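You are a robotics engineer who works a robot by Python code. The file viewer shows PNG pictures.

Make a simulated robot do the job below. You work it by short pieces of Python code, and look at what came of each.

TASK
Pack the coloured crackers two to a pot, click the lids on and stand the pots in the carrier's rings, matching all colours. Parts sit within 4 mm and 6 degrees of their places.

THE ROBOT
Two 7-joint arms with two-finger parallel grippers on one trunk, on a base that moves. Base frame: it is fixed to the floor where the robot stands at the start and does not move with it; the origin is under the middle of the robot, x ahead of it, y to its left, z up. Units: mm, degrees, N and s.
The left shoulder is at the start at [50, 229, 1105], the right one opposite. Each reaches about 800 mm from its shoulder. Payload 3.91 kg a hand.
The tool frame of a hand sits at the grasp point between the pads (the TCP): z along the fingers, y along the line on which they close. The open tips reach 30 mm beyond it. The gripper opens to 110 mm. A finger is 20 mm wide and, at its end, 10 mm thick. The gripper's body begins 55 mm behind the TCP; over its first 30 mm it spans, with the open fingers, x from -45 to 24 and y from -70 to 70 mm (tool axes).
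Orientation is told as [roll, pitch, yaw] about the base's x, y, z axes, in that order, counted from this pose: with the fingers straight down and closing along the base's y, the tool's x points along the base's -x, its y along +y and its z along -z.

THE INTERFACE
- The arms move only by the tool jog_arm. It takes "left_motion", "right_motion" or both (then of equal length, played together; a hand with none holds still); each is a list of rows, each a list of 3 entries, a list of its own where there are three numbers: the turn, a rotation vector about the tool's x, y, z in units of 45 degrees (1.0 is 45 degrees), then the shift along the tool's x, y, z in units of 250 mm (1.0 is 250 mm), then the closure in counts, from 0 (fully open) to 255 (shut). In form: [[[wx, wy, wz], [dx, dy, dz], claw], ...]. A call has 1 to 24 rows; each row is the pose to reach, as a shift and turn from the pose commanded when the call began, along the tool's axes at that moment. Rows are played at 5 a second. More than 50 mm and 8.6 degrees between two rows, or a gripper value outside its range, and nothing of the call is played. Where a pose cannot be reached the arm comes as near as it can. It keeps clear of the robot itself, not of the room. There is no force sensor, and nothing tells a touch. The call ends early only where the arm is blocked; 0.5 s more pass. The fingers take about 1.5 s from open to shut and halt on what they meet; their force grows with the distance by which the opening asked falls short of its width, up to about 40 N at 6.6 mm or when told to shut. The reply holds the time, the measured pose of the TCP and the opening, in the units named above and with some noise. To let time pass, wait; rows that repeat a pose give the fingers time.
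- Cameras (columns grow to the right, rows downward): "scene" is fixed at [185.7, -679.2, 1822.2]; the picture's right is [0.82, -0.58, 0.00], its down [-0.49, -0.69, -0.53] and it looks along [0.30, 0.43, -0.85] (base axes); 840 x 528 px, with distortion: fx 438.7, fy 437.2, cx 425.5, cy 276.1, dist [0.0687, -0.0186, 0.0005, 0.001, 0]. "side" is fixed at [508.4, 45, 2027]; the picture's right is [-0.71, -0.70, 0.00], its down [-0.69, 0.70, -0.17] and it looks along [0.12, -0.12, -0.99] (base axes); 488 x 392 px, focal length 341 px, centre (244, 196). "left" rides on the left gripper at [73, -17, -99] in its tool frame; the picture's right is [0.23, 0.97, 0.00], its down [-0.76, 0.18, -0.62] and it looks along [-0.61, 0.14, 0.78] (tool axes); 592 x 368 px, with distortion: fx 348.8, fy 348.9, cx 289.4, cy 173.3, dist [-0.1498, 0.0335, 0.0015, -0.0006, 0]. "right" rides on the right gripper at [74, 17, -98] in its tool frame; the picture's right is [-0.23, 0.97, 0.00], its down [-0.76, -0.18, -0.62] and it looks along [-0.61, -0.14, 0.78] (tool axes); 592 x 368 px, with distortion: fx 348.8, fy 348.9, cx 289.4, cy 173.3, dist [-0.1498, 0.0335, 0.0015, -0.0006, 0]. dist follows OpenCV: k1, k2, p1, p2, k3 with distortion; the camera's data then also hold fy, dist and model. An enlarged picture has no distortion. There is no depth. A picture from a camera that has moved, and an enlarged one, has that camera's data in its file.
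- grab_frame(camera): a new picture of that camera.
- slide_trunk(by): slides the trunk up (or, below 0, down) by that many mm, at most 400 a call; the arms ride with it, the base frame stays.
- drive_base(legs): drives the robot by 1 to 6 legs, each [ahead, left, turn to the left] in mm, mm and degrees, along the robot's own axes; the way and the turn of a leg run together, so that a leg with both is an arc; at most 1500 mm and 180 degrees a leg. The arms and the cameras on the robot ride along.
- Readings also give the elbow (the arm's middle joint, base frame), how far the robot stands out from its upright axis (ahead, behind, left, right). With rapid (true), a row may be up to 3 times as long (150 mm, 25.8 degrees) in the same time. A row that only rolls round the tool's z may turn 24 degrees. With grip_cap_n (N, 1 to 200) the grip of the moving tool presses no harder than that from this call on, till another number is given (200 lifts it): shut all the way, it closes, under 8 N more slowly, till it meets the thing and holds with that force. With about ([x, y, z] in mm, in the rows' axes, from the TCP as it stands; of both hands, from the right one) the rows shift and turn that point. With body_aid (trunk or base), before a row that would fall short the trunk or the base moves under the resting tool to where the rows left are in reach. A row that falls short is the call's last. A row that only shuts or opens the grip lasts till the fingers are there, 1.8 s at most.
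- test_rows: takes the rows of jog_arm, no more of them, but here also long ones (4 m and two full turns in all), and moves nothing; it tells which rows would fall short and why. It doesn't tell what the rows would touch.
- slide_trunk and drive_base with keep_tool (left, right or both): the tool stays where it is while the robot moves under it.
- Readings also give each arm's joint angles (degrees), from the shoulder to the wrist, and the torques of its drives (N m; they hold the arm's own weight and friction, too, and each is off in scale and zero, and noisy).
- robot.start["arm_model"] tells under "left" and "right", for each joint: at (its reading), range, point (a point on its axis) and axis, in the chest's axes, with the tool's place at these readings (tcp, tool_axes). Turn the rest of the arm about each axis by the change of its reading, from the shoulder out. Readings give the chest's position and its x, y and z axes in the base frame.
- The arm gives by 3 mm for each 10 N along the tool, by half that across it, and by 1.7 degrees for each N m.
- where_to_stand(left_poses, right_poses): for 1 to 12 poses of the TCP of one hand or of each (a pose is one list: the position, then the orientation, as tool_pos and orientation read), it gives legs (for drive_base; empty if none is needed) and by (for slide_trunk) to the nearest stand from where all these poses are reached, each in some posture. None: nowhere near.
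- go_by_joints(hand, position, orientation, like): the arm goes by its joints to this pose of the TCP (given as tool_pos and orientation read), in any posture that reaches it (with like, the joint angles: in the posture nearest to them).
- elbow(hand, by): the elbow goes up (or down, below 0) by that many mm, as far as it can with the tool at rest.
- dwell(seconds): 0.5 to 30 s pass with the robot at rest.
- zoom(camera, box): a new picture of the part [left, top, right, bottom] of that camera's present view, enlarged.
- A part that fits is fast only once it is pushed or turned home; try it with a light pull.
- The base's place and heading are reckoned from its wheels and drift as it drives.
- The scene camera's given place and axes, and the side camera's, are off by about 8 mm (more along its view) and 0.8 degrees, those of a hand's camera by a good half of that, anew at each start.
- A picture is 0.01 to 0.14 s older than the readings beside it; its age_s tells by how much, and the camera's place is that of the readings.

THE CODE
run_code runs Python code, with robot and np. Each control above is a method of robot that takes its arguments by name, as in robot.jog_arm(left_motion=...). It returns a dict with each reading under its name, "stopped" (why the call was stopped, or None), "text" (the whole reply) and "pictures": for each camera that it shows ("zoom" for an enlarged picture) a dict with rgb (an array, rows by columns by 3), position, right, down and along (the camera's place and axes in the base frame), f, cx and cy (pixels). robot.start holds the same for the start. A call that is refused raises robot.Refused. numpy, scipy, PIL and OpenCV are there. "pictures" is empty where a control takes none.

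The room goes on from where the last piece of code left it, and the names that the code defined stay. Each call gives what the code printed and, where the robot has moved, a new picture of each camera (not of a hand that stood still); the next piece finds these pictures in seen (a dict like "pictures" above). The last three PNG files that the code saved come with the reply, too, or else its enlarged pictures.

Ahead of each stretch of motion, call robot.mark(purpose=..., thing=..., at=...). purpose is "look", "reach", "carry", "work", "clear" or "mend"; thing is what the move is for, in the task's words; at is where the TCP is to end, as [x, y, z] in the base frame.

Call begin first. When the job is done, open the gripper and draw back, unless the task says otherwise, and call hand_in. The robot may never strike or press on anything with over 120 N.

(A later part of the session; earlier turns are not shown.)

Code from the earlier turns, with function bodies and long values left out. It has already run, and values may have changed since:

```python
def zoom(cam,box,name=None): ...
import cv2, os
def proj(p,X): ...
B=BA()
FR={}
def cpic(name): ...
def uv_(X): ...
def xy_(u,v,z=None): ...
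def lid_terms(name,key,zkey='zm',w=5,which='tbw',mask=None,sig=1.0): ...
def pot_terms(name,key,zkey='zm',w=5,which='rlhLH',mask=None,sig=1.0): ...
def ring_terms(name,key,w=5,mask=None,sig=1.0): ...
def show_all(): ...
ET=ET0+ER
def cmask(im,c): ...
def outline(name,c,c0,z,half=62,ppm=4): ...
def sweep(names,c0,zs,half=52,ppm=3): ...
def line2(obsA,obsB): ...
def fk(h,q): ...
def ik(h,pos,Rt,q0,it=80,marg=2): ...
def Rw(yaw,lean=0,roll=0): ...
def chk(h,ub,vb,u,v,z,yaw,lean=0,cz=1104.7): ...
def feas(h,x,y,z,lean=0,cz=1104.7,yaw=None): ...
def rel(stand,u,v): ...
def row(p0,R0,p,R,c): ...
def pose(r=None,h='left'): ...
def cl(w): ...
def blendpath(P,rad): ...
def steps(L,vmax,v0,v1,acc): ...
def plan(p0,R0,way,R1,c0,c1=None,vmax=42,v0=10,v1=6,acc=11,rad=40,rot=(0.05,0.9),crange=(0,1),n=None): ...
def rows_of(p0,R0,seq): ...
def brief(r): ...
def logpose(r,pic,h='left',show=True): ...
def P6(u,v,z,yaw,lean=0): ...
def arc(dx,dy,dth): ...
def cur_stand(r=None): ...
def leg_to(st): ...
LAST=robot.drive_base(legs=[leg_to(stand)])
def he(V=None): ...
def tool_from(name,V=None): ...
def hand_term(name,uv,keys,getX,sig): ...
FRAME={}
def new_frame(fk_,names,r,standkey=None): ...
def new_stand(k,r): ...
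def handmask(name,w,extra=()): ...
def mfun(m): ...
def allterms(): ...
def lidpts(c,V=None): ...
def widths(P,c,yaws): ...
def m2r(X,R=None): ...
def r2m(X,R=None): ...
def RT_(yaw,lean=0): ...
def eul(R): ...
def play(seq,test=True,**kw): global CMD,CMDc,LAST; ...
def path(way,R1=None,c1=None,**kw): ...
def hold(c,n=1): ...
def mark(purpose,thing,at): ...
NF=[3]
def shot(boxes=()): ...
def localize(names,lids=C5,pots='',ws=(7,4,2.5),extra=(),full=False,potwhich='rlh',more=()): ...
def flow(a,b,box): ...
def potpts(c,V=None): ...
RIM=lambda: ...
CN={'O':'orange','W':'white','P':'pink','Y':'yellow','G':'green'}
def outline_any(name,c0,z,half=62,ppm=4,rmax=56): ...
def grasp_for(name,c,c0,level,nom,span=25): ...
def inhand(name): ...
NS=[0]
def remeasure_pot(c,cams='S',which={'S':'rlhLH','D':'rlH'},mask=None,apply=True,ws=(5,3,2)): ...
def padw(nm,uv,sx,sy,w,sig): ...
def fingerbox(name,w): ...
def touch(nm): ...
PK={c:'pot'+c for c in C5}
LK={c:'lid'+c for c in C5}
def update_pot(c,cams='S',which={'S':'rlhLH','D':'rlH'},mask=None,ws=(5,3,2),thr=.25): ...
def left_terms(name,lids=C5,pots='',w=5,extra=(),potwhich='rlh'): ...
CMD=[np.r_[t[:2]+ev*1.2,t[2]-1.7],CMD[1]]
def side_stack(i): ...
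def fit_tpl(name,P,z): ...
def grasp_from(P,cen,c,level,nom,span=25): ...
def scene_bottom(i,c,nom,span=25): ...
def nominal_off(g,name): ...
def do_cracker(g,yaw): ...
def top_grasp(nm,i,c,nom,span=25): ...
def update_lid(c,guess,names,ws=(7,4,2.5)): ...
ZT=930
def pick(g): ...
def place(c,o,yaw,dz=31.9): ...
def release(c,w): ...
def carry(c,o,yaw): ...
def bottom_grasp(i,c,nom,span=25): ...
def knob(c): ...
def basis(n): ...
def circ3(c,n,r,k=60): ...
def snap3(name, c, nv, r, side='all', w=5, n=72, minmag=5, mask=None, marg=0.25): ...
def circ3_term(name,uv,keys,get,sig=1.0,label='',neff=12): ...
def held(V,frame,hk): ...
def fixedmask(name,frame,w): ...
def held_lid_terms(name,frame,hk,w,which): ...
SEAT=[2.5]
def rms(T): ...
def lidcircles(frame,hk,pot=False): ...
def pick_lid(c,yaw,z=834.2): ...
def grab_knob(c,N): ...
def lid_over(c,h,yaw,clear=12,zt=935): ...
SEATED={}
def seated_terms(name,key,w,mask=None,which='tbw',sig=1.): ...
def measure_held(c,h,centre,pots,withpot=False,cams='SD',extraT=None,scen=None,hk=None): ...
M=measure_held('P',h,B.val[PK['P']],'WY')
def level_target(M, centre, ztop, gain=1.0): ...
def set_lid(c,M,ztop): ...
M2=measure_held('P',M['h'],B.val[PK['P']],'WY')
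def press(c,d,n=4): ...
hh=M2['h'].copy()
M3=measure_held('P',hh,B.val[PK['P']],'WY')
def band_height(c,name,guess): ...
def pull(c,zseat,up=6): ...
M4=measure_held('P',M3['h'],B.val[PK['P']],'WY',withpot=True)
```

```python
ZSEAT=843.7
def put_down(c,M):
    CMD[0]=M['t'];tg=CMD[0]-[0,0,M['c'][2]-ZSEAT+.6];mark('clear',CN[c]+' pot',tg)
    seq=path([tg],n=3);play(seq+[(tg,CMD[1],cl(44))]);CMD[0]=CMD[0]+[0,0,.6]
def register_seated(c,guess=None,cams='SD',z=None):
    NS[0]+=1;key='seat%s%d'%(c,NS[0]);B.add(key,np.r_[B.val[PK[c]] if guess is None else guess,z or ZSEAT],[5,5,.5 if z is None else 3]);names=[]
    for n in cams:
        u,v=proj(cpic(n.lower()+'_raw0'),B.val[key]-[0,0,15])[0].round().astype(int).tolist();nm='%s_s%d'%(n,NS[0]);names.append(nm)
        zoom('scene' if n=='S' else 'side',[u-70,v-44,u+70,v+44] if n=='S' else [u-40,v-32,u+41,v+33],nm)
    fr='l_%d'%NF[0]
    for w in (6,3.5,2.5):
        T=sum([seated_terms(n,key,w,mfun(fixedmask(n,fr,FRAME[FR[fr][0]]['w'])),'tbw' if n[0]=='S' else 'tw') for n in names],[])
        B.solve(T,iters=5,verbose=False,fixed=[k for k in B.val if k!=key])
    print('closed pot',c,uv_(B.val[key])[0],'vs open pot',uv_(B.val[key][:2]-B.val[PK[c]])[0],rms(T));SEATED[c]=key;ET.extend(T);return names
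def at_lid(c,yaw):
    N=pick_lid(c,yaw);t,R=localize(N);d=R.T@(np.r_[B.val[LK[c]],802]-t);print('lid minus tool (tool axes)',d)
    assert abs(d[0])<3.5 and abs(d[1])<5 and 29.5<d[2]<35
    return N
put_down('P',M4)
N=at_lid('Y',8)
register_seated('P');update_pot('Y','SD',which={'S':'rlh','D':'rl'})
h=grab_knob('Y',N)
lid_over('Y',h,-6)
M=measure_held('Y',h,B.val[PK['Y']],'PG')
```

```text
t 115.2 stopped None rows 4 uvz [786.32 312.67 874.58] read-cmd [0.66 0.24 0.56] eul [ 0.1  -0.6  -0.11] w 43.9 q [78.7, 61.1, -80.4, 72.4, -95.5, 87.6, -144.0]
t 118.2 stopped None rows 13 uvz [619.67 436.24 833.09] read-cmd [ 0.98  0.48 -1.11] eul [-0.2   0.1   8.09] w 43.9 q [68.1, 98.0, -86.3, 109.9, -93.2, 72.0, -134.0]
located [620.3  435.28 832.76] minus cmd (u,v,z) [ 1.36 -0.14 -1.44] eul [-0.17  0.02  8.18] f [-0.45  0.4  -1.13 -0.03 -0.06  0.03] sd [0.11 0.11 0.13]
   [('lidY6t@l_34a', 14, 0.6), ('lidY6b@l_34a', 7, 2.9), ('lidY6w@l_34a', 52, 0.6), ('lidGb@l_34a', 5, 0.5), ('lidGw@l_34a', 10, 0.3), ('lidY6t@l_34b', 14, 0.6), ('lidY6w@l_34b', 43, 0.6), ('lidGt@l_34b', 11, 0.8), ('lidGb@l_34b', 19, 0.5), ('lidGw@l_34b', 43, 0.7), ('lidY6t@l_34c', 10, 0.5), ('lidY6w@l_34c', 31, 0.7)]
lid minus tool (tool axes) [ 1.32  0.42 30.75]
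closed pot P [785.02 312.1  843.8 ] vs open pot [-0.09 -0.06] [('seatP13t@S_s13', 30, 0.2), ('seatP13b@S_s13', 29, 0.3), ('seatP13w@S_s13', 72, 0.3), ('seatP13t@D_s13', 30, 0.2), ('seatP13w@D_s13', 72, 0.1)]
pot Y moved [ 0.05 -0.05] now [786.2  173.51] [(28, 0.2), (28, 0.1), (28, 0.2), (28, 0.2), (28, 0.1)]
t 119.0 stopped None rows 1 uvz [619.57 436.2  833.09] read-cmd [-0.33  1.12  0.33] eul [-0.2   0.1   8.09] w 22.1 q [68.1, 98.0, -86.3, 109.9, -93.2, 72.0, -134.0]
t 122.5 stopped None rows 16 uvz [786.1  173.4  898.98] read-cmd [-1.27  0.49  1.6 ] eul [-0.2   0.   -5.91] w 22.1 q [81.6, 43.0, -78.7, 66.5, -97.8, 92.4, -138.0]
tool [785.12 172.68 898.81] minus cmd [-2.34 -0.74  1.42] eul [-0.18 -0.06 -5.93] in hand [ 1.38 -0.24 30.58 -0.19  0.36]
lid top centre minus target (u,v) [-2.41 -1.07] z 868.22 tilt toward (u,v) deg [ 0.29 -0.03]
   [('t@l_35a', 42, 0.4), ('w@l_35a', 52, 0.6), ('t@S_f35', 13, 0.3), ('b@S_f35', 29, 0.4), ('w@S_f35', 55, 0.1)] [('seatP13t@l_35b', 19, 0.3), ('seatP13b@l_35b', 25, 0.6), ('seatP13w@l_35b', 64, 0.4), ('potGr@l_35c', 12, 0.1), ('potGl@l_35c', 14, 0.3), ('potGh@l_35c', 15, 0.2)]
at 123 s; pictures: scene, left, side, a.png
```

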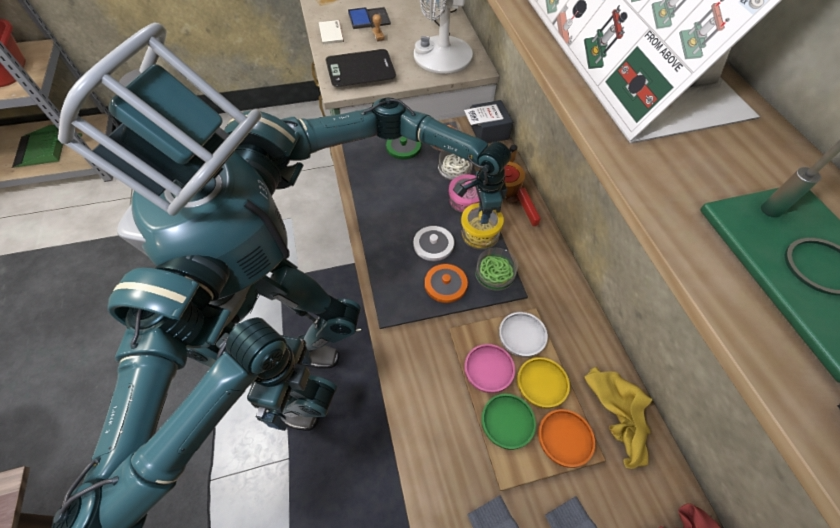

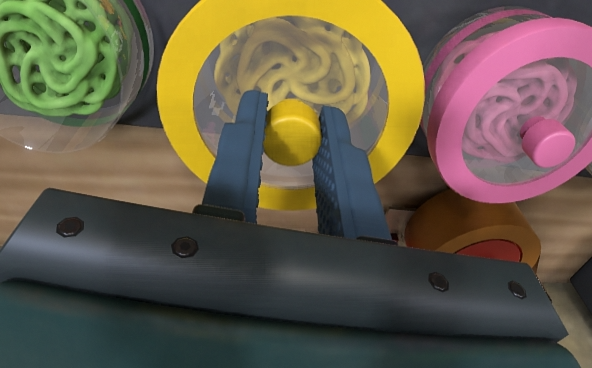

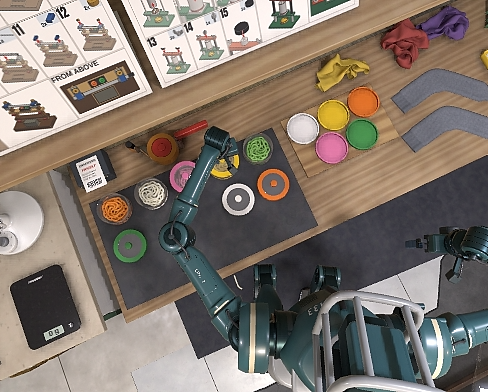

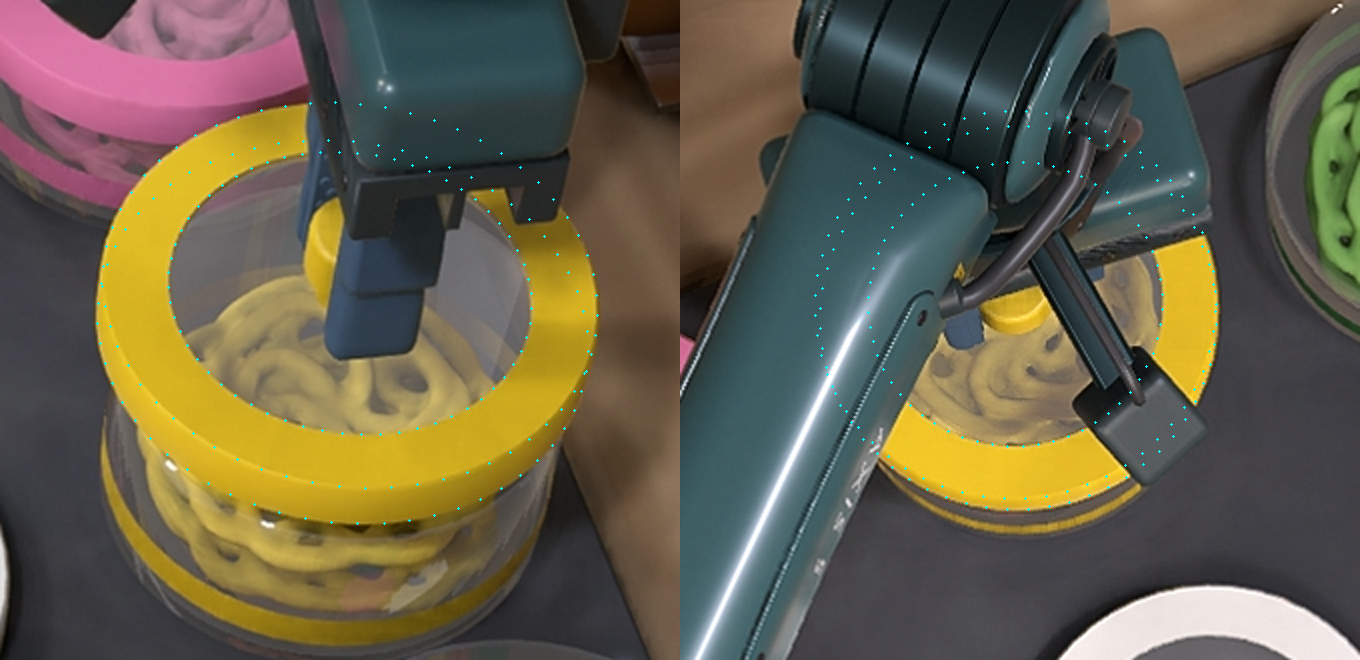

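```python
def level_target(M,centre,ztop):
    nv=M['n']+np.radians(.35)*np.r_[M['R'][:2,0],0];nv/=np.linalg.norm(nv)   # remove the small bias seen on the seated lid
    ax=np.cross(nv,[0,0,1.]);Q=cv2.Rodrigues(ax*(1. if np.degrees(np.linalg.norm(ax))>.6 else 0.))[0]
    return np.r_[centre,ztop]+Q@(M['t']-M['c']),Q@CMD[1]
def click(c,M,nb):
    cen=B.val[PK[c]]
    assert np.linalg.norm(M['c'][:2]-cen)<5 and M['c'][2]>862
    set_lid(c,M,846)
    M2=measure_held(c,M['h'],cen,nb,cams='S')
    assert M2['c'][2]<848.3,'lid stands on the rim'
    press(c,12)
    M3=measure_held(c,M2['h'],cen,nb,cams='S')
    assert M3['c'][2]<844.5,'not home'
    pull(c,M3['t'][2]-.5,5)
    M4=measure_held(c,M3['h'],cen,nb,withpot=True)
    up=band_height(c,'S_'+FR[M4['N'][0]][0],M4['c'][2]-ZSEAT)
    assert abs(up-(M4['c'][2]-ZSEAT))<1.0 and up>3,'pot did not follow'
    return M4
M4=click('Y',M,'PG')
```

```text
t 124.0 stopped None rows 6 uvz [789.8  174.4  882.58] read-cmd [ 2.34 -0.26  6.  ] eul [-0.8  -0.2  -5.91] w 22.1 q [79.9, 42.7, -78.7, 64.6, -97.9, 90.1, -139.5]
[8.46, 0.52, 4.31, 1.31, 0.38, -0.38, 0.52]
tool [789.22 175.02 883.05] minus cmd [1.69 1.26 6.47] eul [-0.87 -0.21 -5.9 ] in hand [ 1.63 -0.32 30.57  0.46  2.  ]
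lid top centre minus target (u,v) [1.48 0.83] z 852.48 tilt toward (u,v) deg [1.91 1.14]
   [('t@l_36a', 40, 0.5), ('w@l_36a', 52, 0.6), ('t@S_f36', 13, 0.3), ('b@S_f36', 29, 0.3), ('w@S_f36', 56, 0.2)] [('seatP13t@l_36b', 16, 0.2), ('seatP13b@l_36b', 26, 0.6), ('seatP13w@l_36b', 52, 0.3), ('potGr@l_36c', 9, 0.3), ('potGl@l_36c', 15, 0.2), ('potGh@l_36c', 15, 0.2)]
Traceback (most recent call last):
  File "code72", line 20, in <module>
    M4=click('Y',M,'PG')
  File "code72", line 11, in click
    assert M2['c'][2]<848.3,'lid stands on the rim'
           ^^^^^^^^^^^^^^^^
AssertionError: lid stands on the rim
at 124 s; pictures: scene, left, side, a.png
```

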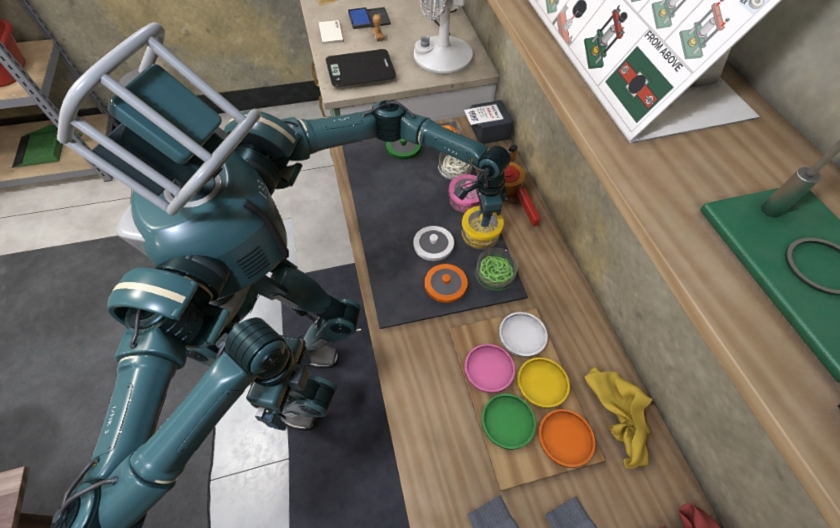

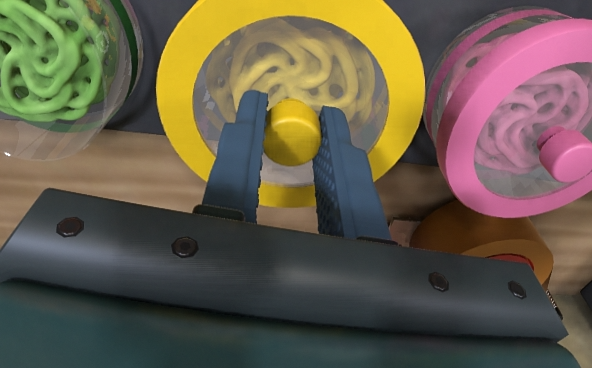

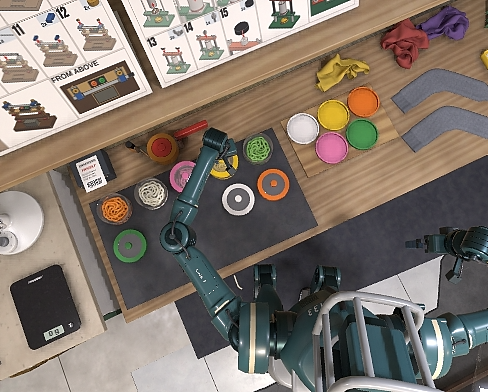

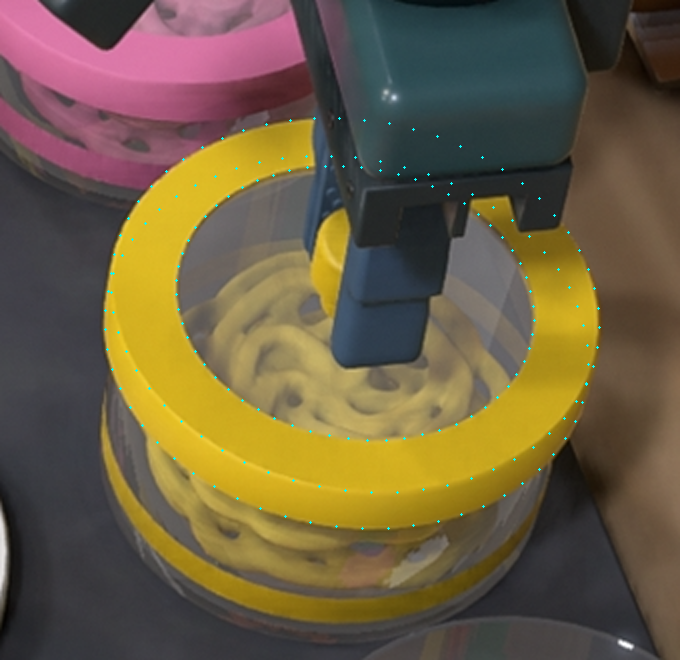

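```python
fr='l_%d'%NF[0];hk='hf%d'%NF[0];hprev=B.val[hk].copy()
tg=CMD[0]+np.r_[xy_(-1.0,-.6),12.5];mark('mend','yellow lid',tg)
play(path([CMD[0]+[0,0,8],tg],n=3,rad=3))
M=measure_held('Y',hprev,B.val[PK['Y']],'PG',cams='S')
band_height('Y','S_'+FR[M['N'][0]][0],0)
```

```text
t 125.1 stopped None rows 3 uvz [789.25 173.63 886.88] read-cmd [ 2.7  -0.59 -2.2 ] eul [-0.1  -0.1  -5.91] w 22.1 q [80.6, 42.6, -78.9, 65.3, -98.2, 91.3, -138.7]
tool [787.82 173.5  888.02] minus cmd [ 1.29  0.34 -1.06] eul [-0.09 -0.16 -5.89] in hand [ 1.69 -0.36 30.57  0.48  2.18]
lid top centre minus target (u,v) [ 0.03 -0.31] z 857.44 tilt toward (u,v) deg [2.07 0.37]
   [('t@l_37a', 40, 0.4), ('w@l_37a', 52, 0.7), ('t@S_f37', 13, 0.4), ('b@S_f37', 29, 0.4), ('w@S_f37', 55, 0.1)] [('seatP13t@l_37b', 17, 0.2), ('seatP13b@l_37b', 28, 0.8), ('seatP13w@l_37b', 56, 0.4), ('potGr@l_37c', 10, 0.2), ('potGl@l_37c', 14, 0.1), ('potGh@l_37c', 15, 0.2)]
pot raised by -0.7 shift [ 0.21 -0.1 ] [('tmpxy15l@S_f37', 28, 0.1), ('tmpxy15h@S_f37', 28, 0.1)]
at 125 s; pictures: scene, left, side, a.png
```

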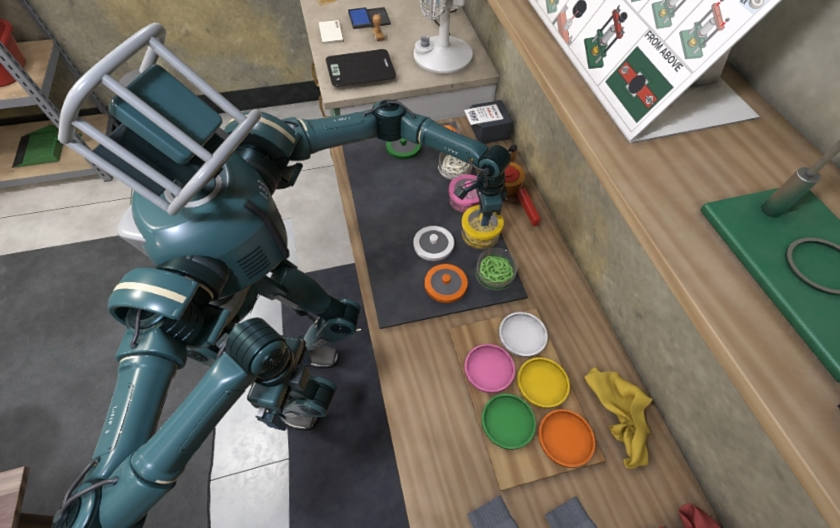

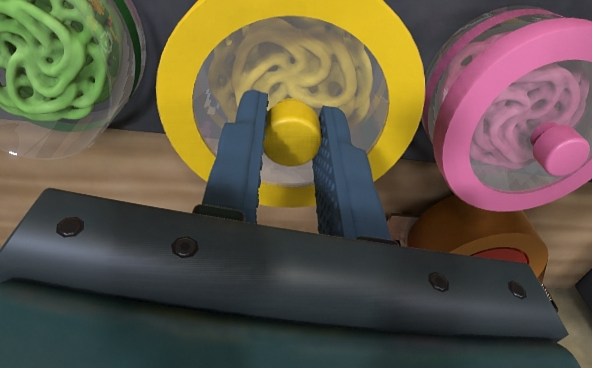

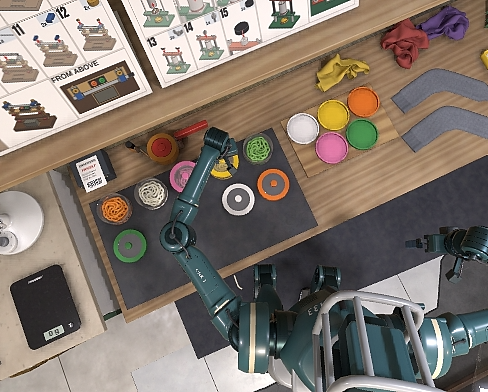

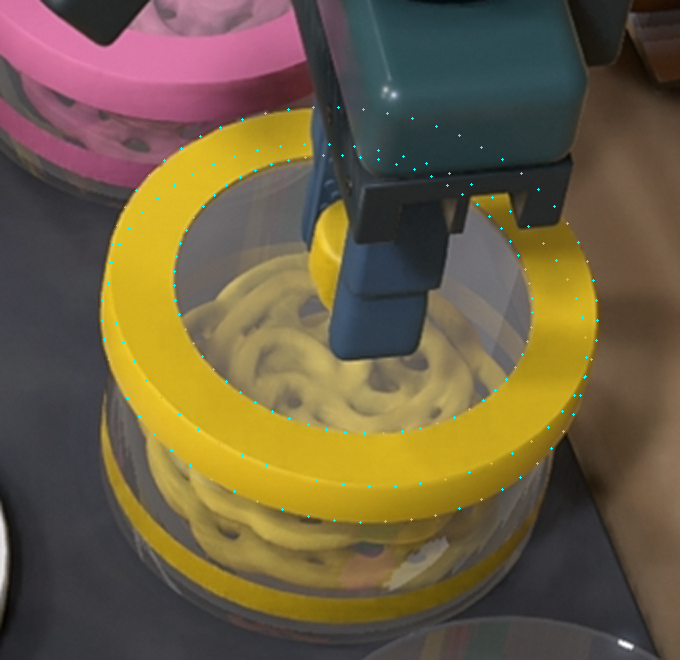

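```python
update_pot('Y','S',which={'S':'lh'},thr=.15)
def engage(c,M,gain=.7):
    # from a few mm above the rim: small last correction, straight down, then level
    cen=B.val[PK[c]];low=M['c']-M['n']*12;err=cen-low[:2];print('last correction (u,v)',uv_(err)[0])
    d=np.r_[err*gain if np.linalg.norm(err)>.35 else [0,0],0]
    CMD[0]=M['t'];t1=CMD[0]+d;t2=t1-[0,0,M['c'][2]-849.5]
    M_=dict(M,t=t2,c=M['c']+(t2-M['t']));t3,R3=level_target(M_,M_['c'][:2],846)
    mark('carry',CN[c]+' lid',t3)
    seq=([(t1,CMD[1],255)] if d.any() else [])+[(t1+(t2-t1)*f,CMD[1],255) for f in (.3,.65,1)]+[(t3,R3,255)]
    play(seq)
    M2=measure_held(c,M['h'],cen,NB[c],cams='S')
    assert M2['c'][2]<848.3,'lid stands on the rim'
    return M2
def home(c,M2):
    cen=B.val[PK[c]];nb=NB[c]
    press(c,12)
    M3=measure_held(c,M2['h'],cen,nb,cams='S')
    assert M3['c'][2]<844.5,'not home'
    pull(c,M3['t'][2]-.5,5)
    M4=measure_held(c,M3['h'],cen,nb,withpot=True)
    old=B.val[PK[c]].copy();B.val[PK[c]][:]=(M4['c']-M4['n']*0)[:2]
    up=band_height(c,'S_'+FR[M4['N'][0]][0],M4['c'][2]-ZSEAT);B.val[PK[c]][:]=old
    assert abs(up-(M4['c'][2]-ZSEAT))<1.3 and up>2.8,'pot did not follow'
    return M4
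NB={'O':'W','W':'OP','P':'WY','Y':'PG','G':'Y'}
M2=engage('Y',M)
M4=home('Y',M2)
```

```text
pot Y moved [ 0.02 -0.42] now [786.17 173.14] [(28, 0.1), (28, 0.1)]
last correction (u,v) [ 0.42 -0.04]
t 126.5 stopped None rows 5 uvz [788.36 173.69 879.48] read-cmd [ 1.25 -0.03  2.87] eul [ 0.2  -1.7  -5.81] w 22.1 q [79.6, 43.4, -79.3, 67.3, -99.6, 89.2, -137.5]
tool [787.08 173.96 878.51] minus cmd [-0.12  0.7   1.9 ] eul [ 0.21 -1.74 -5.85] in hand [ 1.64 -0.38 30.57  0.33  2.19]
lid top centre minus target (u,v) [0.17 0.62] z 847.9 tilt toward (u,v) deg [0.46 0.08]
   [('t@l_38a', 40, 0.5), ('w@l_38a', 52, 0.6), ('t@S_f38', 7, 0.3), ('b@S_f38', 29, 0.4), ('w@S_f38', 55, 0.2)] [('seatP13t@l_38b', 17, 0.1), ('seatP13b@l_38b', 26, 0.6), ('seatP13w@l_38b', 49, 0.2), ('potGr@l_38c', 9, 0.2), ('potGl@l_38c', 14, 0.3), ('potGh@l_38c', 15, 0.2)]
t 127.5 stopped None rows 5 uvz [787.31 174.66 873.98] read-cmd [0.64 1.26 9.37] eul [ 0.4  -1.8  -5.91] w 22.1 q [79.1, 43.1, -79.4, 66.8, -99.9, 88.6, -137.7]
[7.09, 1.06, 3.4, 0.91, 0.55, -0.81, 0.51]
tool [787.06 173.9  874.35] minus cmd [-0.14  0.65  9.74] eul [ 0.35 -1.87 -5.82] in hand [ 1.66 -0.32 30.47  0.33  2.29]
lid top centre minus target (u,v) [0.21 0.7 ] z 843.84 tilt toward (u,v) deg [ 0.42 -0.06]
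   [('t@l_39a', 40, 0.5), ('w@l_39a', 52, 0.5), ('t@S_f39', 7, 0.2), ('b@S_f39', 29, 0.4), ('w@S_f39', 55, 0.1)] [('seatP13t@l_39b', 16, 0.2), ('seatP13b@l_39b', 25, 0.7), ('seatP13w@l_39b', 45, 0.2), ('potGr@l_39c', 8, 0.2), ('potGl@l_39c', 15, 0.2), ('potGh@l_39c', 15, 0.2)]
t 128.6 stopped None rows 4 uvz [786.55 173.37 880.38] read-cmd [-0.56  0.35  1.53] eul [ 0.1  -1.7  -5.91] w 22.1 q [79.7, 43.4, -79.2, 67.3, -99.5, 89.3, -137.6]
[14.8, 3.43, 7.29, 1.6, 0.41, 0.1, 0.5]
tool [787.24 173.94 879.43] minus cmd [0.04 0.68 0.58] eul [ 0.16 -1.73 -5.91] in hand [ 1.67 -0.39 30.7   0.19  2.17]
lid top centre minus target (u,v) [0.29 0.57] z 848.7 tilt toward (u,v) deg [ 0.44 -0.02]
   [('t@l_40a', 40, 0.4), ('w@l_40a', 52, 0.9), ('t@S_f40', 8, 0.7), ('b@S_f40', 29, 0.3), ('w@S_f40', 55, 0.1), ('l@S_f40', 29, 0.3), ('h@S_f40', 28, 0.3)] [('seatP13t@l_40b', 17, 0.2), ('seatP13b@l_40b', 25, 0.8), ('seatP13w@l_40b', 50, 0.3), ('potGr@l_40c', 9, 0.3), ('potGl@l_40c', 14, 0.3), ('potGh@l_40c', 15, 0.1)]
pot raised by 4.7 shift [ 0.02 -0.03] [('tmpxy17l@S_f40', 28, 0.1), ('tmpxy17h@S_f40', 27, 0.1)]
at 129 s; pictures: scene, left, side, a.png
```

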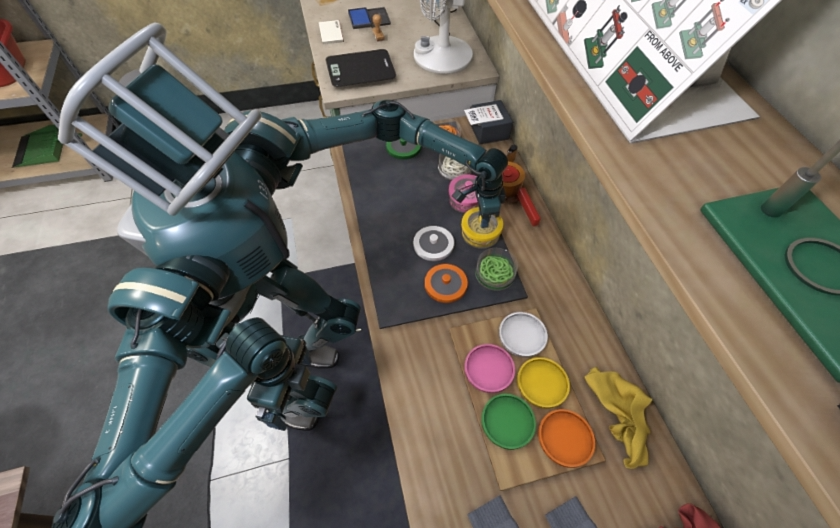

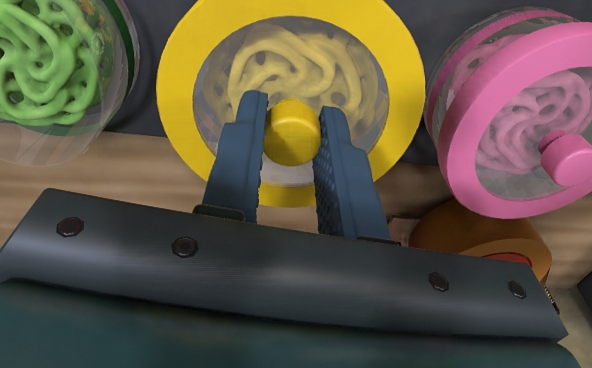

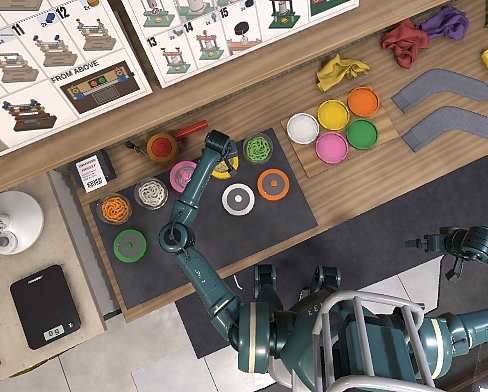

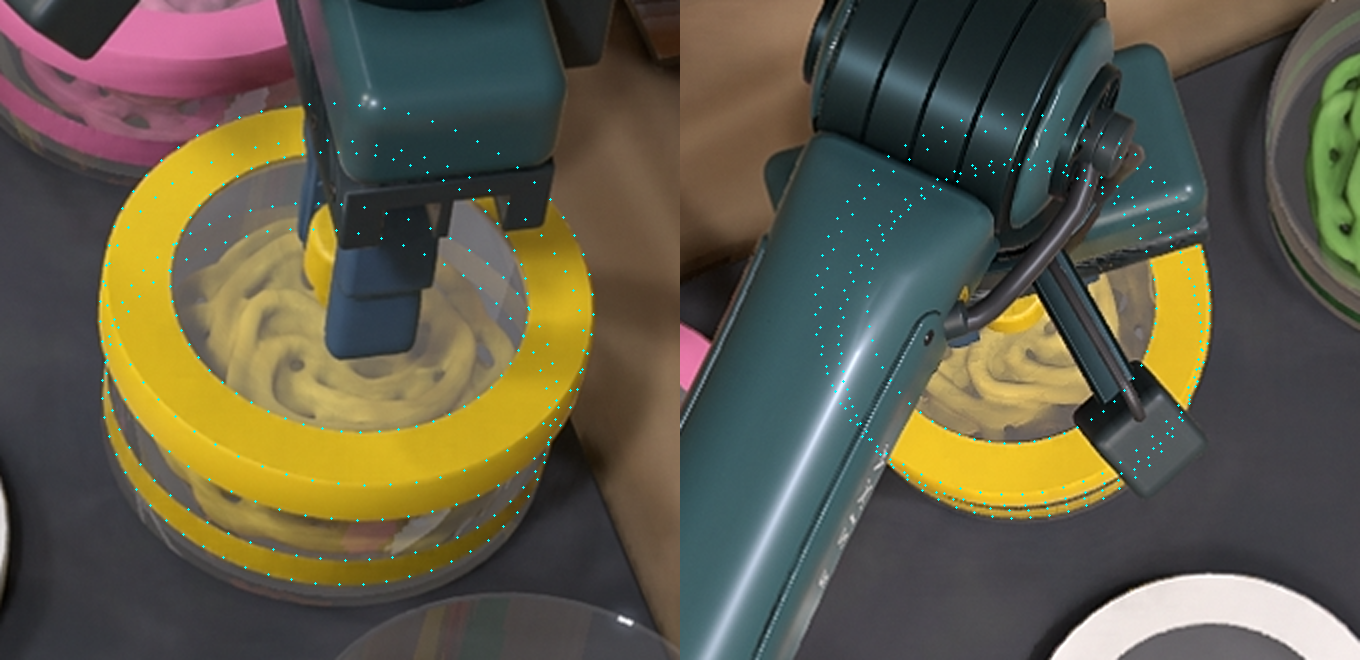

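```python
def approach(c,M,gap=3.2,gain=.7):
    cen=B.val[PK[c]];err=cen-M['c'][:2];assert np.linalg.norm(err)<6
    CMD[0]=M['t'];tg,R1=level_target(M,M['c'][:2]+err*gain,RIM()+13.6+gap);mark('carry',CN[c]+' lid',tg)
    play([(np.r_[tg[:2],CMD[0][2]*.6+tg[2]*.4],R1,255),(tg,R1,255)])
    return measure_held(c,M['h'],cen,NB[c],cams='S')
def lid_job(c,yaw0,yaw1,prev=None):
    N=at_lid(c,yaw0)
    if prev: register_seated(prev)
    update_pot(c,'S',which={'S':'rlh'})
    h=grab_knob(c,N);lid_over(c,h,yaw1,clear=11,zt=ZL[0])
    M=measure_held(c,h,B.val[PK[c]],NB[c])
    M=approach(c,M)
    err=np.linalg.norm((M['c']-M['n']*12)[:2]-B.val[PK[c]]);assert err<1.6 and M['c'][2]>855,'check alignment'
    return home(c,engage(c,M))
ZL=[950]
put_down('Y',M4)
M4=lid_job('W',-10,14,'Y')
```

```text
t 129.7 stopped None rows 4 uvz [786.68 173.32 875.18] read-cmd [-0.75 -0.36  1.35] eul [ 0.5  -1.7  -5.91] w 44.0 q [79.2, 43.2, -79.5, 67.2, -99.9, 88.9, -137.4]
t 132.3 stopped None rows 11 uvz [643.52 173.   833.19] read-cmd [ 0.3   1.13 -1.01] eul [-0.2  -0.2  -9.81] w 44.2 q [72.6, 56.5, -83.1, 104.7, -101.3, 84.9, -116.3]
located [642.51 172.27 834.43] minus cmd (u,v,z) [-1.15  0.43  0.23] eul [-0.12 -0.21 -9.81] f [-0.29  0.88 -0.67 -0.08 -0.06 -0.11] sd [0.12 0.12 0.12]
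   [('lidOb@l_41a', 14, 0.9), ('lidWt@l_41a', 13, 0.5), ('lidWb@l_41a', 8, 2.4), ('lidWw@l_41a', 51, 0.7), ('lidWt@l_41b', 13, 0.5), ('lidWw@l_41b', 43, 0.7), ('lidOt@l_41c', 8, 0.5), ('lidOb@l_41c', 17, 0.9), ('lidOw@l_41c', 39, 0.8), ('lidWt@l_41c', 10, 0.4), ('lidWw@l_41c', 32, 0.8)]
lid minus tool (tool axes) [-1.09 -0.15 32.43]
closed pot Y [786.19 170.85 843.75] vs open pot [ 0.02 -2.28] [('seatY18t@S_s18', 30, 0.2), ('seatY18b@S_s18', 30, 0.2), ('seatY18w@S_s18', 72, 0.3), ('seatY18t@D_s18', 30, 0.2), ('seatY18w@D_s18', 52, 0.2)]
pot W moved [0.05 0.21] now [785.5  452.01] [(27, 0.1), (8, 0.4), (16, 0.3)]
t 133.1 stopped None rows 1 uvz [643.55 172.91 832.99] read-cmd [ 1.2   0.2  -1.44] eul [-0.2  -0.2  -9.81] w 22.0 q [72.6, 56.5, -83.1, 104.7, -101.3, 84.8, -116.3]
t 136.6 stopped None rows 16 uvz [785.76 451.73 895.58] read-cmd [ 1.33 -0.34 -2.48] eul [ 0.1   0.2  13.99] w 22.0 q [78.8, 72.4, -78.0, 64.7, -93.6, 90.0, -148.8]
tool [785.42 450.91 896.8 ] minus cmd [ 1.02 -0.63 -1.26] eul [ 0.1   0.26 13.93] in hand [-0.91 -0.18 31.84  0.    0.46]
lid top centre minus target (u,v) [ 0.74 -0.83] z 864.96 tilt toward (u,v) deg [0.72 0.08]
   [('t@l_42a', 43, 0.9), ('w@l_42a', 51, 0.3), ('t@S_f42', 17, 0.4), ('b@S_f42', 29, 0.1), ('w@S_f42', 58, 0.3), ('w@D_f42', 5, 0.5)] [('lidGb@l_42b', 11, 1.1), ('lidGw@l_42b', 15, 0.3), ('potOr@l_42b', 18, 0.2), ('potOl@l_42b', 13, 0.2), ('potOh@l_42b', 14, 0.4), ('seatP13t@l_42c', 7, 0.5), ('seatP13b@l_42c', 9, 0.9), ('seatP13w@l_42c', 23, 0.7)]
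t 137.5 stopped None rows 2 uvz [784.34 450.7  888.08] read-cmd [-0.81 -0.52 -1.59] eul [ 0.1   0.2  13.99] w 22.0 q [77.8, 72.5, -78.2, 64.9, -93.4, 88.9, -148.8]
tool [784.48 450.95 889.03] minus cmd [-0.42 -0.54 -0.64] eul [ 0.11  0.26 13.96] in hand [-0.89 -0.18 31.86  0.03  0.46]
lid top centre minus target (u,v) [-0.22 -0.78] z 857.17 tilt toward (u,v) deg [0.72 0.09]
   [('t@l_43a', 43, 0.7), ('w@l_43a', 51, 0.4), ('t@S_f43', 17, 0.3), ('b@S_f43', 29, 0.1), ('w@S_f43', 58, 0.2)] [('lidGb@l_43b', 9, 1.2), ('lidGw@l_43b', 14, 0.1), ('potOr@l_43b', 14, 0.3), ('potOl@l_43b', 14, 0.3), ('potOh@l_43b', 17, 0.5), ('seatP13t@l_43c', 6, 0.5), ('seatP13b@l_43c', 11, 0.9), ('seatP13w@l_43c', 23, 0.8)]
last correction (u,v) [0.37 0.8 ]
t 138.8 stopped None rows 5 uvz [786.05 453.36 878.08] read-cmd [1.91 1.22 0.22] eul [ 0.1   0.2  13.99] w 22.0 q [76.6, 72.2, -78.4, 64.1, -93.1, 87.4, -149.2]
tool [785.38 452.34 878.53] minus cmd [0.64 0.83 0.66] eul [ 0.09  0.32 13.91] in hand [-0.92 -0.19 31.87 -0.02  0.45]
lid top centre minus target (u,v) [0.68 0.58] z 846.65 tilt toward (u,v) deg [0.77 0.08]
   [('t@l_44a', 43, 0.8), ('w@l_44a', 51, 0.3), ('t@S_f44', 17, 0.4), ('b@S_f44', 29, 0.1), ('w@S_f44', 58, 0.2)] [('lidGb@l_44b', 11, 1.2), ('lidGw@l_44b', 11, 0.2), ('potOr@l_44b', 11, 0.4), ('potOl@l_44b', 16, 0.2), ('potOh@l_44b', 20, 0.4), ('seatP13t@l_44c', 4, 0.8), ('seatP13b@l_44c', 11, 0.8), ('seatP13w@l_44c', 21, 0.7)]
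t 139.9 stopped None rows 5 uvz [785.3  451.53 876.38] read-cmd [ 0.52 -0.19 10.52] eul [-0.   -0.3  14.09] w 22.0 q [75.9, 72.2, -78.3, 64.1, -93.0, 86.5, -149.2]
[3.12, 1.53, 2.56, 1.35, 0.51, -0.48, 0.59]
tool [785.09 452.25 875.89] minus cmd [ 0.35  0.73 10.03] eul [-0.09 -0.06 14.04] in hand [-0.9  -0.19 31.9  -0.02  0.42]
lid top centre minus target (u,v) [0.6  0.44] z 844.0 tilt toward (u,v) deg [0.33 0.16]
   [('t@l_45a', 43, 0.7), ('w@l_45a', 52, 0.4), ('t@S_f45', 16, 0.3), ('b@S_f45', 29, 0.1), ('w@S_f45', 57, 0.2)] [('lidGb@l_45b', 11, 1.2), ('lidGw@l_45b', 11, 0.2), ('potOr@l_45b', 10, 0.4), ('potOl@l_45b', 17, 0.3), ('potOh@l_45b', 22, 0.5), ('seatP13t@l_45c', 4, 0.8), ('seatP13b@l_45c', 9, 0.5), ('seatP13w@l_45c', 19, 0.7)]
t 141.2 stopped None rows 4 uvz [784.23 450.98 881.18] read-cmd [-0.68 -0.3   0.79] eul [ 0.1   0.2  13.99] w 22.0 q [76.6, 72.5, -78.0, 64.8, -93.3, 87.8, -148.9]
[9.91, 3.74, 7.19, 0.68, 0.38, 0.04, 0.52]
tool [784.44 451.95 881.1 ] minus cmd [-0.3   0.43  0.7 ] eul [ 0.13  0.26 13.96] in hand [-0.9  -0.2  32.05 -0.05  0.35]
lid top centre minus target (u,v) [-0.25  0.2 ] z 849.04 tilt toward (u,v) deg [ 0.64 -0.02]
   [('t@l_46a', 43, 0.7), ('w@l_46a', 51, 0.6), ('t@S_f46', 17, 0.3), ('b@S_f46', 29, 0.2), ('w@S_f46', 58, 0.1), ('l@S_f46', 18, 0.2), ('h@S_f46', 25, 0.2), ('w@D_f46', 6, 0.1)] [('lidGb@l_46b', 10, 1.0), ('lidGw@l_46b', 13, 0.1), ('potOr@l_46b', 11, 0.3), ('potOl@l_46b', 15, 0.3), ('potOh@l_46b', 20, 0.6), ('seatP13t@l_46c', 4, 1.0), ('seatP13b@l_46c', 10, 0.6), ('seatP13w@l_46c', 21, 0.6)]
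pot raised by 5.1 shift [ 0.2  -0.13] [('tmpxy20l@S_f46', 19, 0.2), ('tmpxy20h@S_f46', 26, 0.3)]
at 141 s; pictures: scene, left, side, a.png
```

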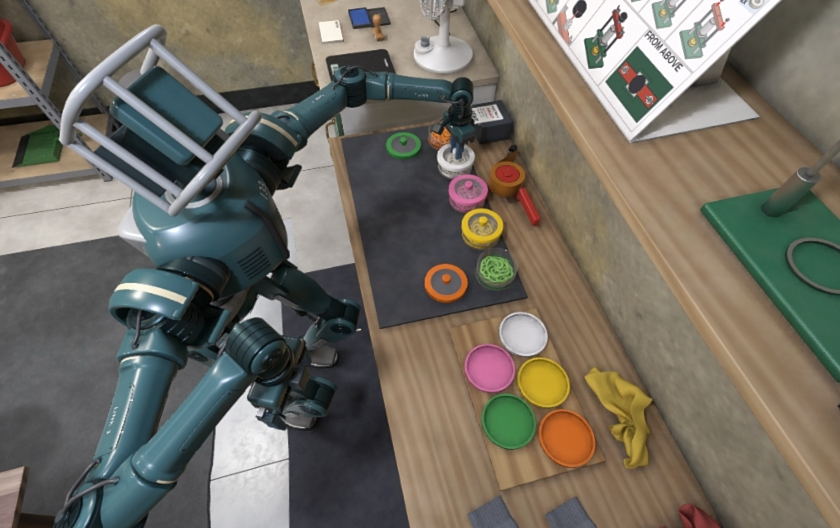

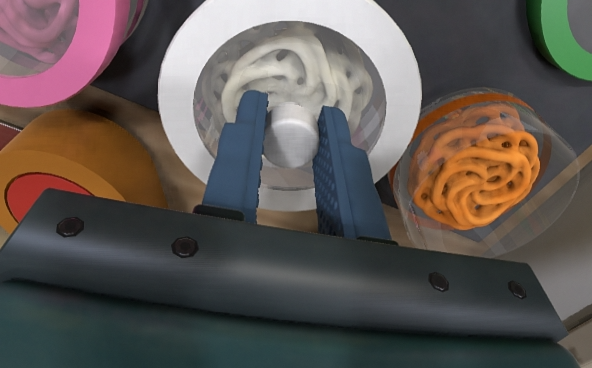

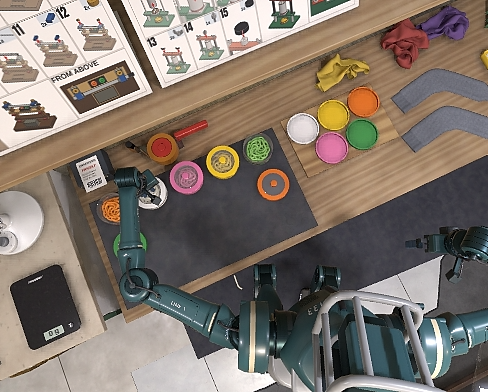

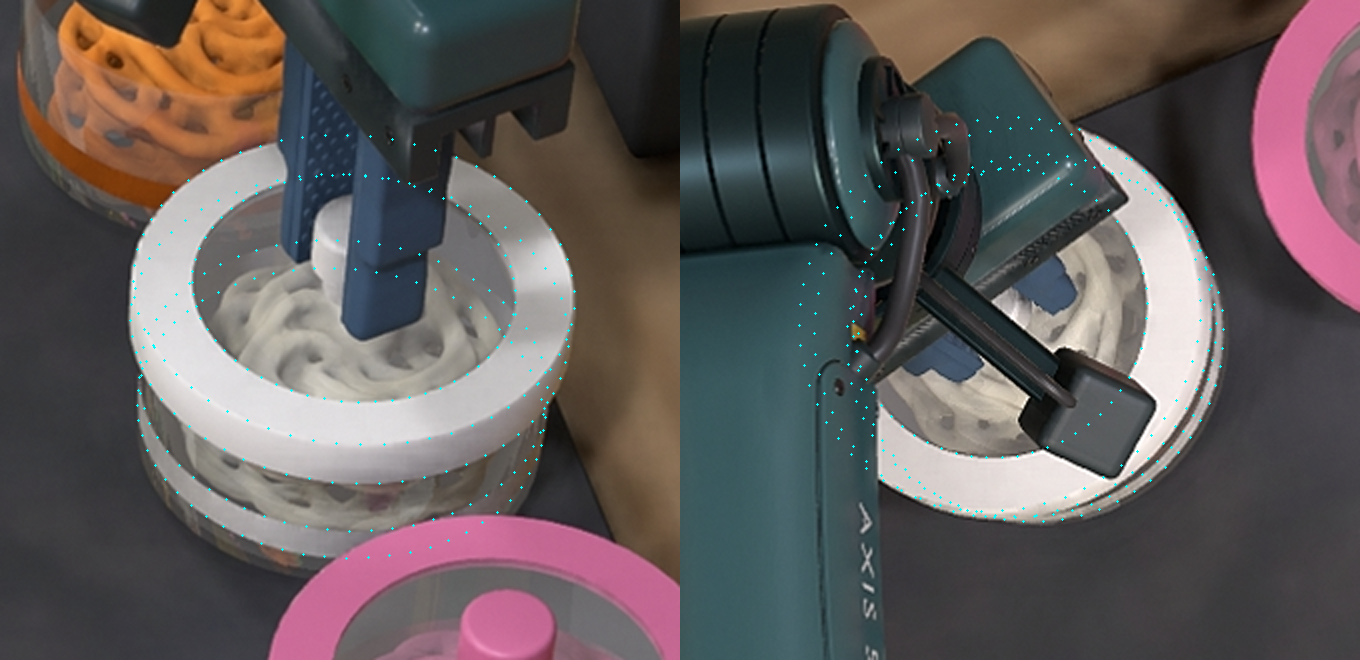

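```python
def put_down(c,M):
    CMD[0]=M['t'];tg=CMD[0]-[0,0,M['c'][2]-ZSEAT+1.0];mark('clear',CN[c]+' pot',tg)
    seq=path([tg],n=3);play(seq);play(hold(cl(50)));CMD[0]=CMD[0]+[0,0,1.0]
def pick_lid(c,yaw,z=834.2,via=()):
    p0=CMD[0];tg=np.r_[B.val[LK[c]],z];mark('reach',CN[c]+' lid',tg)
    zt=945
    seq=path([np.r_[p0[:2],zt]]+list(via)+[np.r_[tg[:2],ZT],tg],RT_(yaw),cl(44),rad=[32]+[80]*len(via)+[45],v0=8,v1=4,acc=8,vmax=38,rot=(.2,.75),crange=(.3,.7))
    play(seq,grip_cap_n=200)
    return shot([(100,0,480,240),(420,20,592,260),(0,20,200,240)])
VIA={'G':[xy_(660,200,945)],'O':[xy_(650,420,945)]}
def lid_over(c,h,yaw,clear=12,zt=945):
    p0=CMD[0];R=RT_(yaw);tg=np.r_[B.val[PK[c]]-(R@h)[:2],RIM()+clear+13.6+h[2]];mark('carry',CN[c]+' lid',tg)
    via=VIA.get(c,[])
    play(path([np.r_[p0[:2],935]]+via+[np.r_[tg[:2],zt],tg],R,rad=[55]+[120]*len(via)+[32],v0=9,v1=4,acc=10,vmax=42,rot=(.15,.8)))
put_down('W',M4)
M4=lid_job('G',24,-14,'W')
```

```text
t 142.0 stopped None rows 3 uvz [785.66 452.23 877.58] read-cmd [ 1.23 -0.2   2.83] eul [-0.    0.   13.99] w 22.0 q [76.0, 72.4, -78.1, 64.5, -93.2, 86.9, -149.0]
t 142.8 stopped None rows 1 uvz [784.55 453.07 875.18] read-cmd [0.52 0.99 0.43] eul [-0.    0.1  13.99] w 50.2 q [75.9, 72.4, -78.1, 64.6, -93.1, 86.8, -149.0]
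t 145.9 stopped None rows 14 uvz [643.41 592.12 833.59] read-cmd [ 0.36  0.65 -0.61] eul [ 0.1   0.2  24.09] w 44.4 q [73.2, 102.4, -93.2, 84.7, -84.4, 71.1, -149.5]
located [643.54 590.74 833.15] minus cmd (u,v,z) [ 0.22 -0.63 -1.05] eul [ 0.08  0.06 24.05] f [ 0.58 -0.47  0.65  0.02 -0.01  0.02] sd [0.13 0.15 0.14]
   [('lidGt@l_47a', 14, 0.3), ('lidGb@l_47a', 10, 2.1), ('lidGw@l_47a', 51, 1.3), ('lidGt@l_47b', 13, 0.2), ('lidGw@l_47b', 43, 1.5), ('lidGt@l_47c', 11, 0.3), ('lidGw@l_47c', 32, 1.9)]
lid minus tool (tool axes) [-0.09  0.62 31.15]
closed pot W [785.38 452.3  843.93] vs open pot [-0.07  0.5 ] [('seatW21t@S_s21', 30, 0.2), ('seatW21b@S_s21', 30, 0.3), ('seatW21w@S_s21', 72, 0.3), ('seatW21t@D_s21', 30, 0.2), ('seatW21w@D_s21', 72, 0.2)]
pot G moved [-0.08  0.  ] now [785.81  32.16] [(28, 0.3), (28, 0.1), (28, 0.2)]
t 146.7 stopped None rows 1 uvz [643.75 590.52 832.19] read-cmd [ 0.11 -0.28 -0.96] eul [ 0.1   0.2  24.09] w 22.1 q [73.2, 102.3, -93.1, 84.5, -84.4, 71.1, -149.5]
t 151.3 stopped None rows 21 uvz [785.17  32.97 895.59] read-cmd [-0.28  0.97 -1.2 ] eul [ -0.    -0.3  -13.81] w 22.1 q [84.7, 17.7, -80.6, 41.9, -99.2, 91.2, -144.9]
tool [786.54  32.87 896.13] minus cmd [ 0.74  0.69 -0.65] eul [ -0.03  -0.27 -13.78] in hand [ 0.48 -0.19 31.28  0.13  0.07]
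lid top centre minus target (u,v) [0.28 0.59] z 864.85 tilt toward (u,v) deg [-0.15  0.2 ]
   [('t@l_48a', 43, 0.9), ('w@l_48a', 51, 0.9), ('t@S_f48', 5, 0.3), ('b@S_f48', 28, 0.3), ('w@S_f48', 52, 0.4)] [('seatY18t@l_48b', 15, 0.4), ('seatY18b@l_48b', 20, 0.1), ('seatY18w@l_48b', 53, 0.3)]
t 152.2 stopped None rows 2 uvz [785.89  32.3  889.69] read-cmd [-0.48  0.02  0.58] eul [ -0.    -0.3  -13.91] w 22.1 q [84.2, 17.8, -80.8, 42.2, -99.3, 90.7, -144.8]
tool [785.45  32.44 890.47] minus cmd [-0.9  -0.02  1.36] eul [ -0.05  -0.26 -13.87] in hand [ 0.46 -0.31 31.18  0.06  0.16]
lid top centre minus target (u,v) [-0.84  0.03] z 859.28 tilt toward (u,v) deg [-0.06  0.13]
   [('t@l_49a', 43, 0.7), ('w@l_49a', 51, 1.1), ('t@S_f49', 5, 0.1), ('b@S_f49', 29, 0.2), ('w@S_f49', 51, 0.3)] [('seatY18t@l_49b', 15, 0.2), ('seatY18b@l_49b', 21, 0.4), ('seatY18w@l_49b', 50, 0.4)]
last correction (u,v) [ 0.82 -0.  ]
t 153.5 stopped None rows 5 uvz [786.15  30.89 877.79] read-cmd [-0.47 -1.49  0.6 ] eul [ -0.1   -0.1  -13.81] w 22.1 q [83.1, 17.2, -81.1, 40.8, -99.5, 89.3, -145.4]
tool [786.82  32.03 877.56] minus cmd [ 0.8  -0.41  0.38] eul [ -0.08  -0.17 -13.75] in hand [ 0.56 -0.21 30.88  0.44  0.36]
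lid top centre minus target (u,v) [ 0.42 -0.27] z 846.68 tilt toward (u,v) deg [0.3  0.46]
   [('t@l_50a', 43, 0.5), ('w@l_50a', 51, 0.8), ('t@S_f50', 5, 0.1), ('b@S_f50', 29, 0.2), ('w@S_f50', 51, 0.4)] [('seatY18t@l_50b', 13, 0.2), ('seatY18b@l_50b', 21, 0.2), ('seatY18w@l_50b', 45, 0.4)]
t 154.7 stopped None rows 5 uvz [786.04  32.46 875.49] read-cmd [ 0.02  0.02 10.3 ] eul [ -0.1   -0.4  -13.81] w 22.1 q [82.7, 17.0, -81.1, 40.3, -99.6, 88.8, -145.7]
[7.97, 1.5, 1.91, 0.22, 0.22, -0.22, 0.53]
tool [786.39  32.23 874.68] minus cmd [ 0.37 -0.21  9.49] eul [ -0.12  -0.41 -13.8 ] in hand [ 0.59 -0.25 31.02  0.13  0.6 ]
lid top centre minus target (u,v) [ 0.07 -0.16] z 843.66 tilt toward (u,v) deg [0.25 0.21]
   [('t@l_51a', 43, 0.6), ('w@l_51a', 51, 1.0), ('t@S_f51', 5, 0.3), ('b@S_f51', 28, 0.2), ('w@S_f51', 51, 0.1)] [('seatY18t@l_51b', 12, 0.3), ('seatY18b@l_51b', 21, 0.2), ('seatY18w@l_51b', 43, 0.3)]
t 155.7 stopped None rows 4 uvz [787.86  32.25 878.49] read-cmd [ 1.63 -0.87 -0.69] eul [ -0.1   -0.2  -13.81] w 22.1 q [83.2, 17.3, -81.1, 41.1, -99.5, 89.3, -145.3]
[17.33, 1.03, 5.31, 1.71, 0.32, 0.02, 0.58]
tool [786.7   32.45 877.83] minus cmd [ 0.67  0.01 -1.35] eul [ -0.08  -0.21 -13.78] in hand [ 0.65 -0.15 30.84  0.18  0.7 ]
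lid top centre minus target (u,v) [0.24 0.23] z 846.99 tilt toward (u,v) deg [0.54 0.14]
   [('t@l_52a', 43, 0.5), ('w@l_52a', 51, 0.8), ('t@S_f52', 5, 0.4), ('b@S_f52', 28, 0.1), ('w@S_f52', 51, 0.2), ('l@S_f52', 29, 0.5), ('h@S_f52', 29, 0.2)] [('seatY18t@l_52b', 13, 0.2), ('seatY18b@l_52b', 21, 0.3), ('seatY18w@l_52b', 45, 0.5)]
pot raised by 3.5 shift [-0.03  0.05] [('tmpxy23l@S_f52', 28, 0.1), ('tmpxy23h@S_f52', 28, 0.1)]
at 156 s; pictures: scene, left, side, a.png
```

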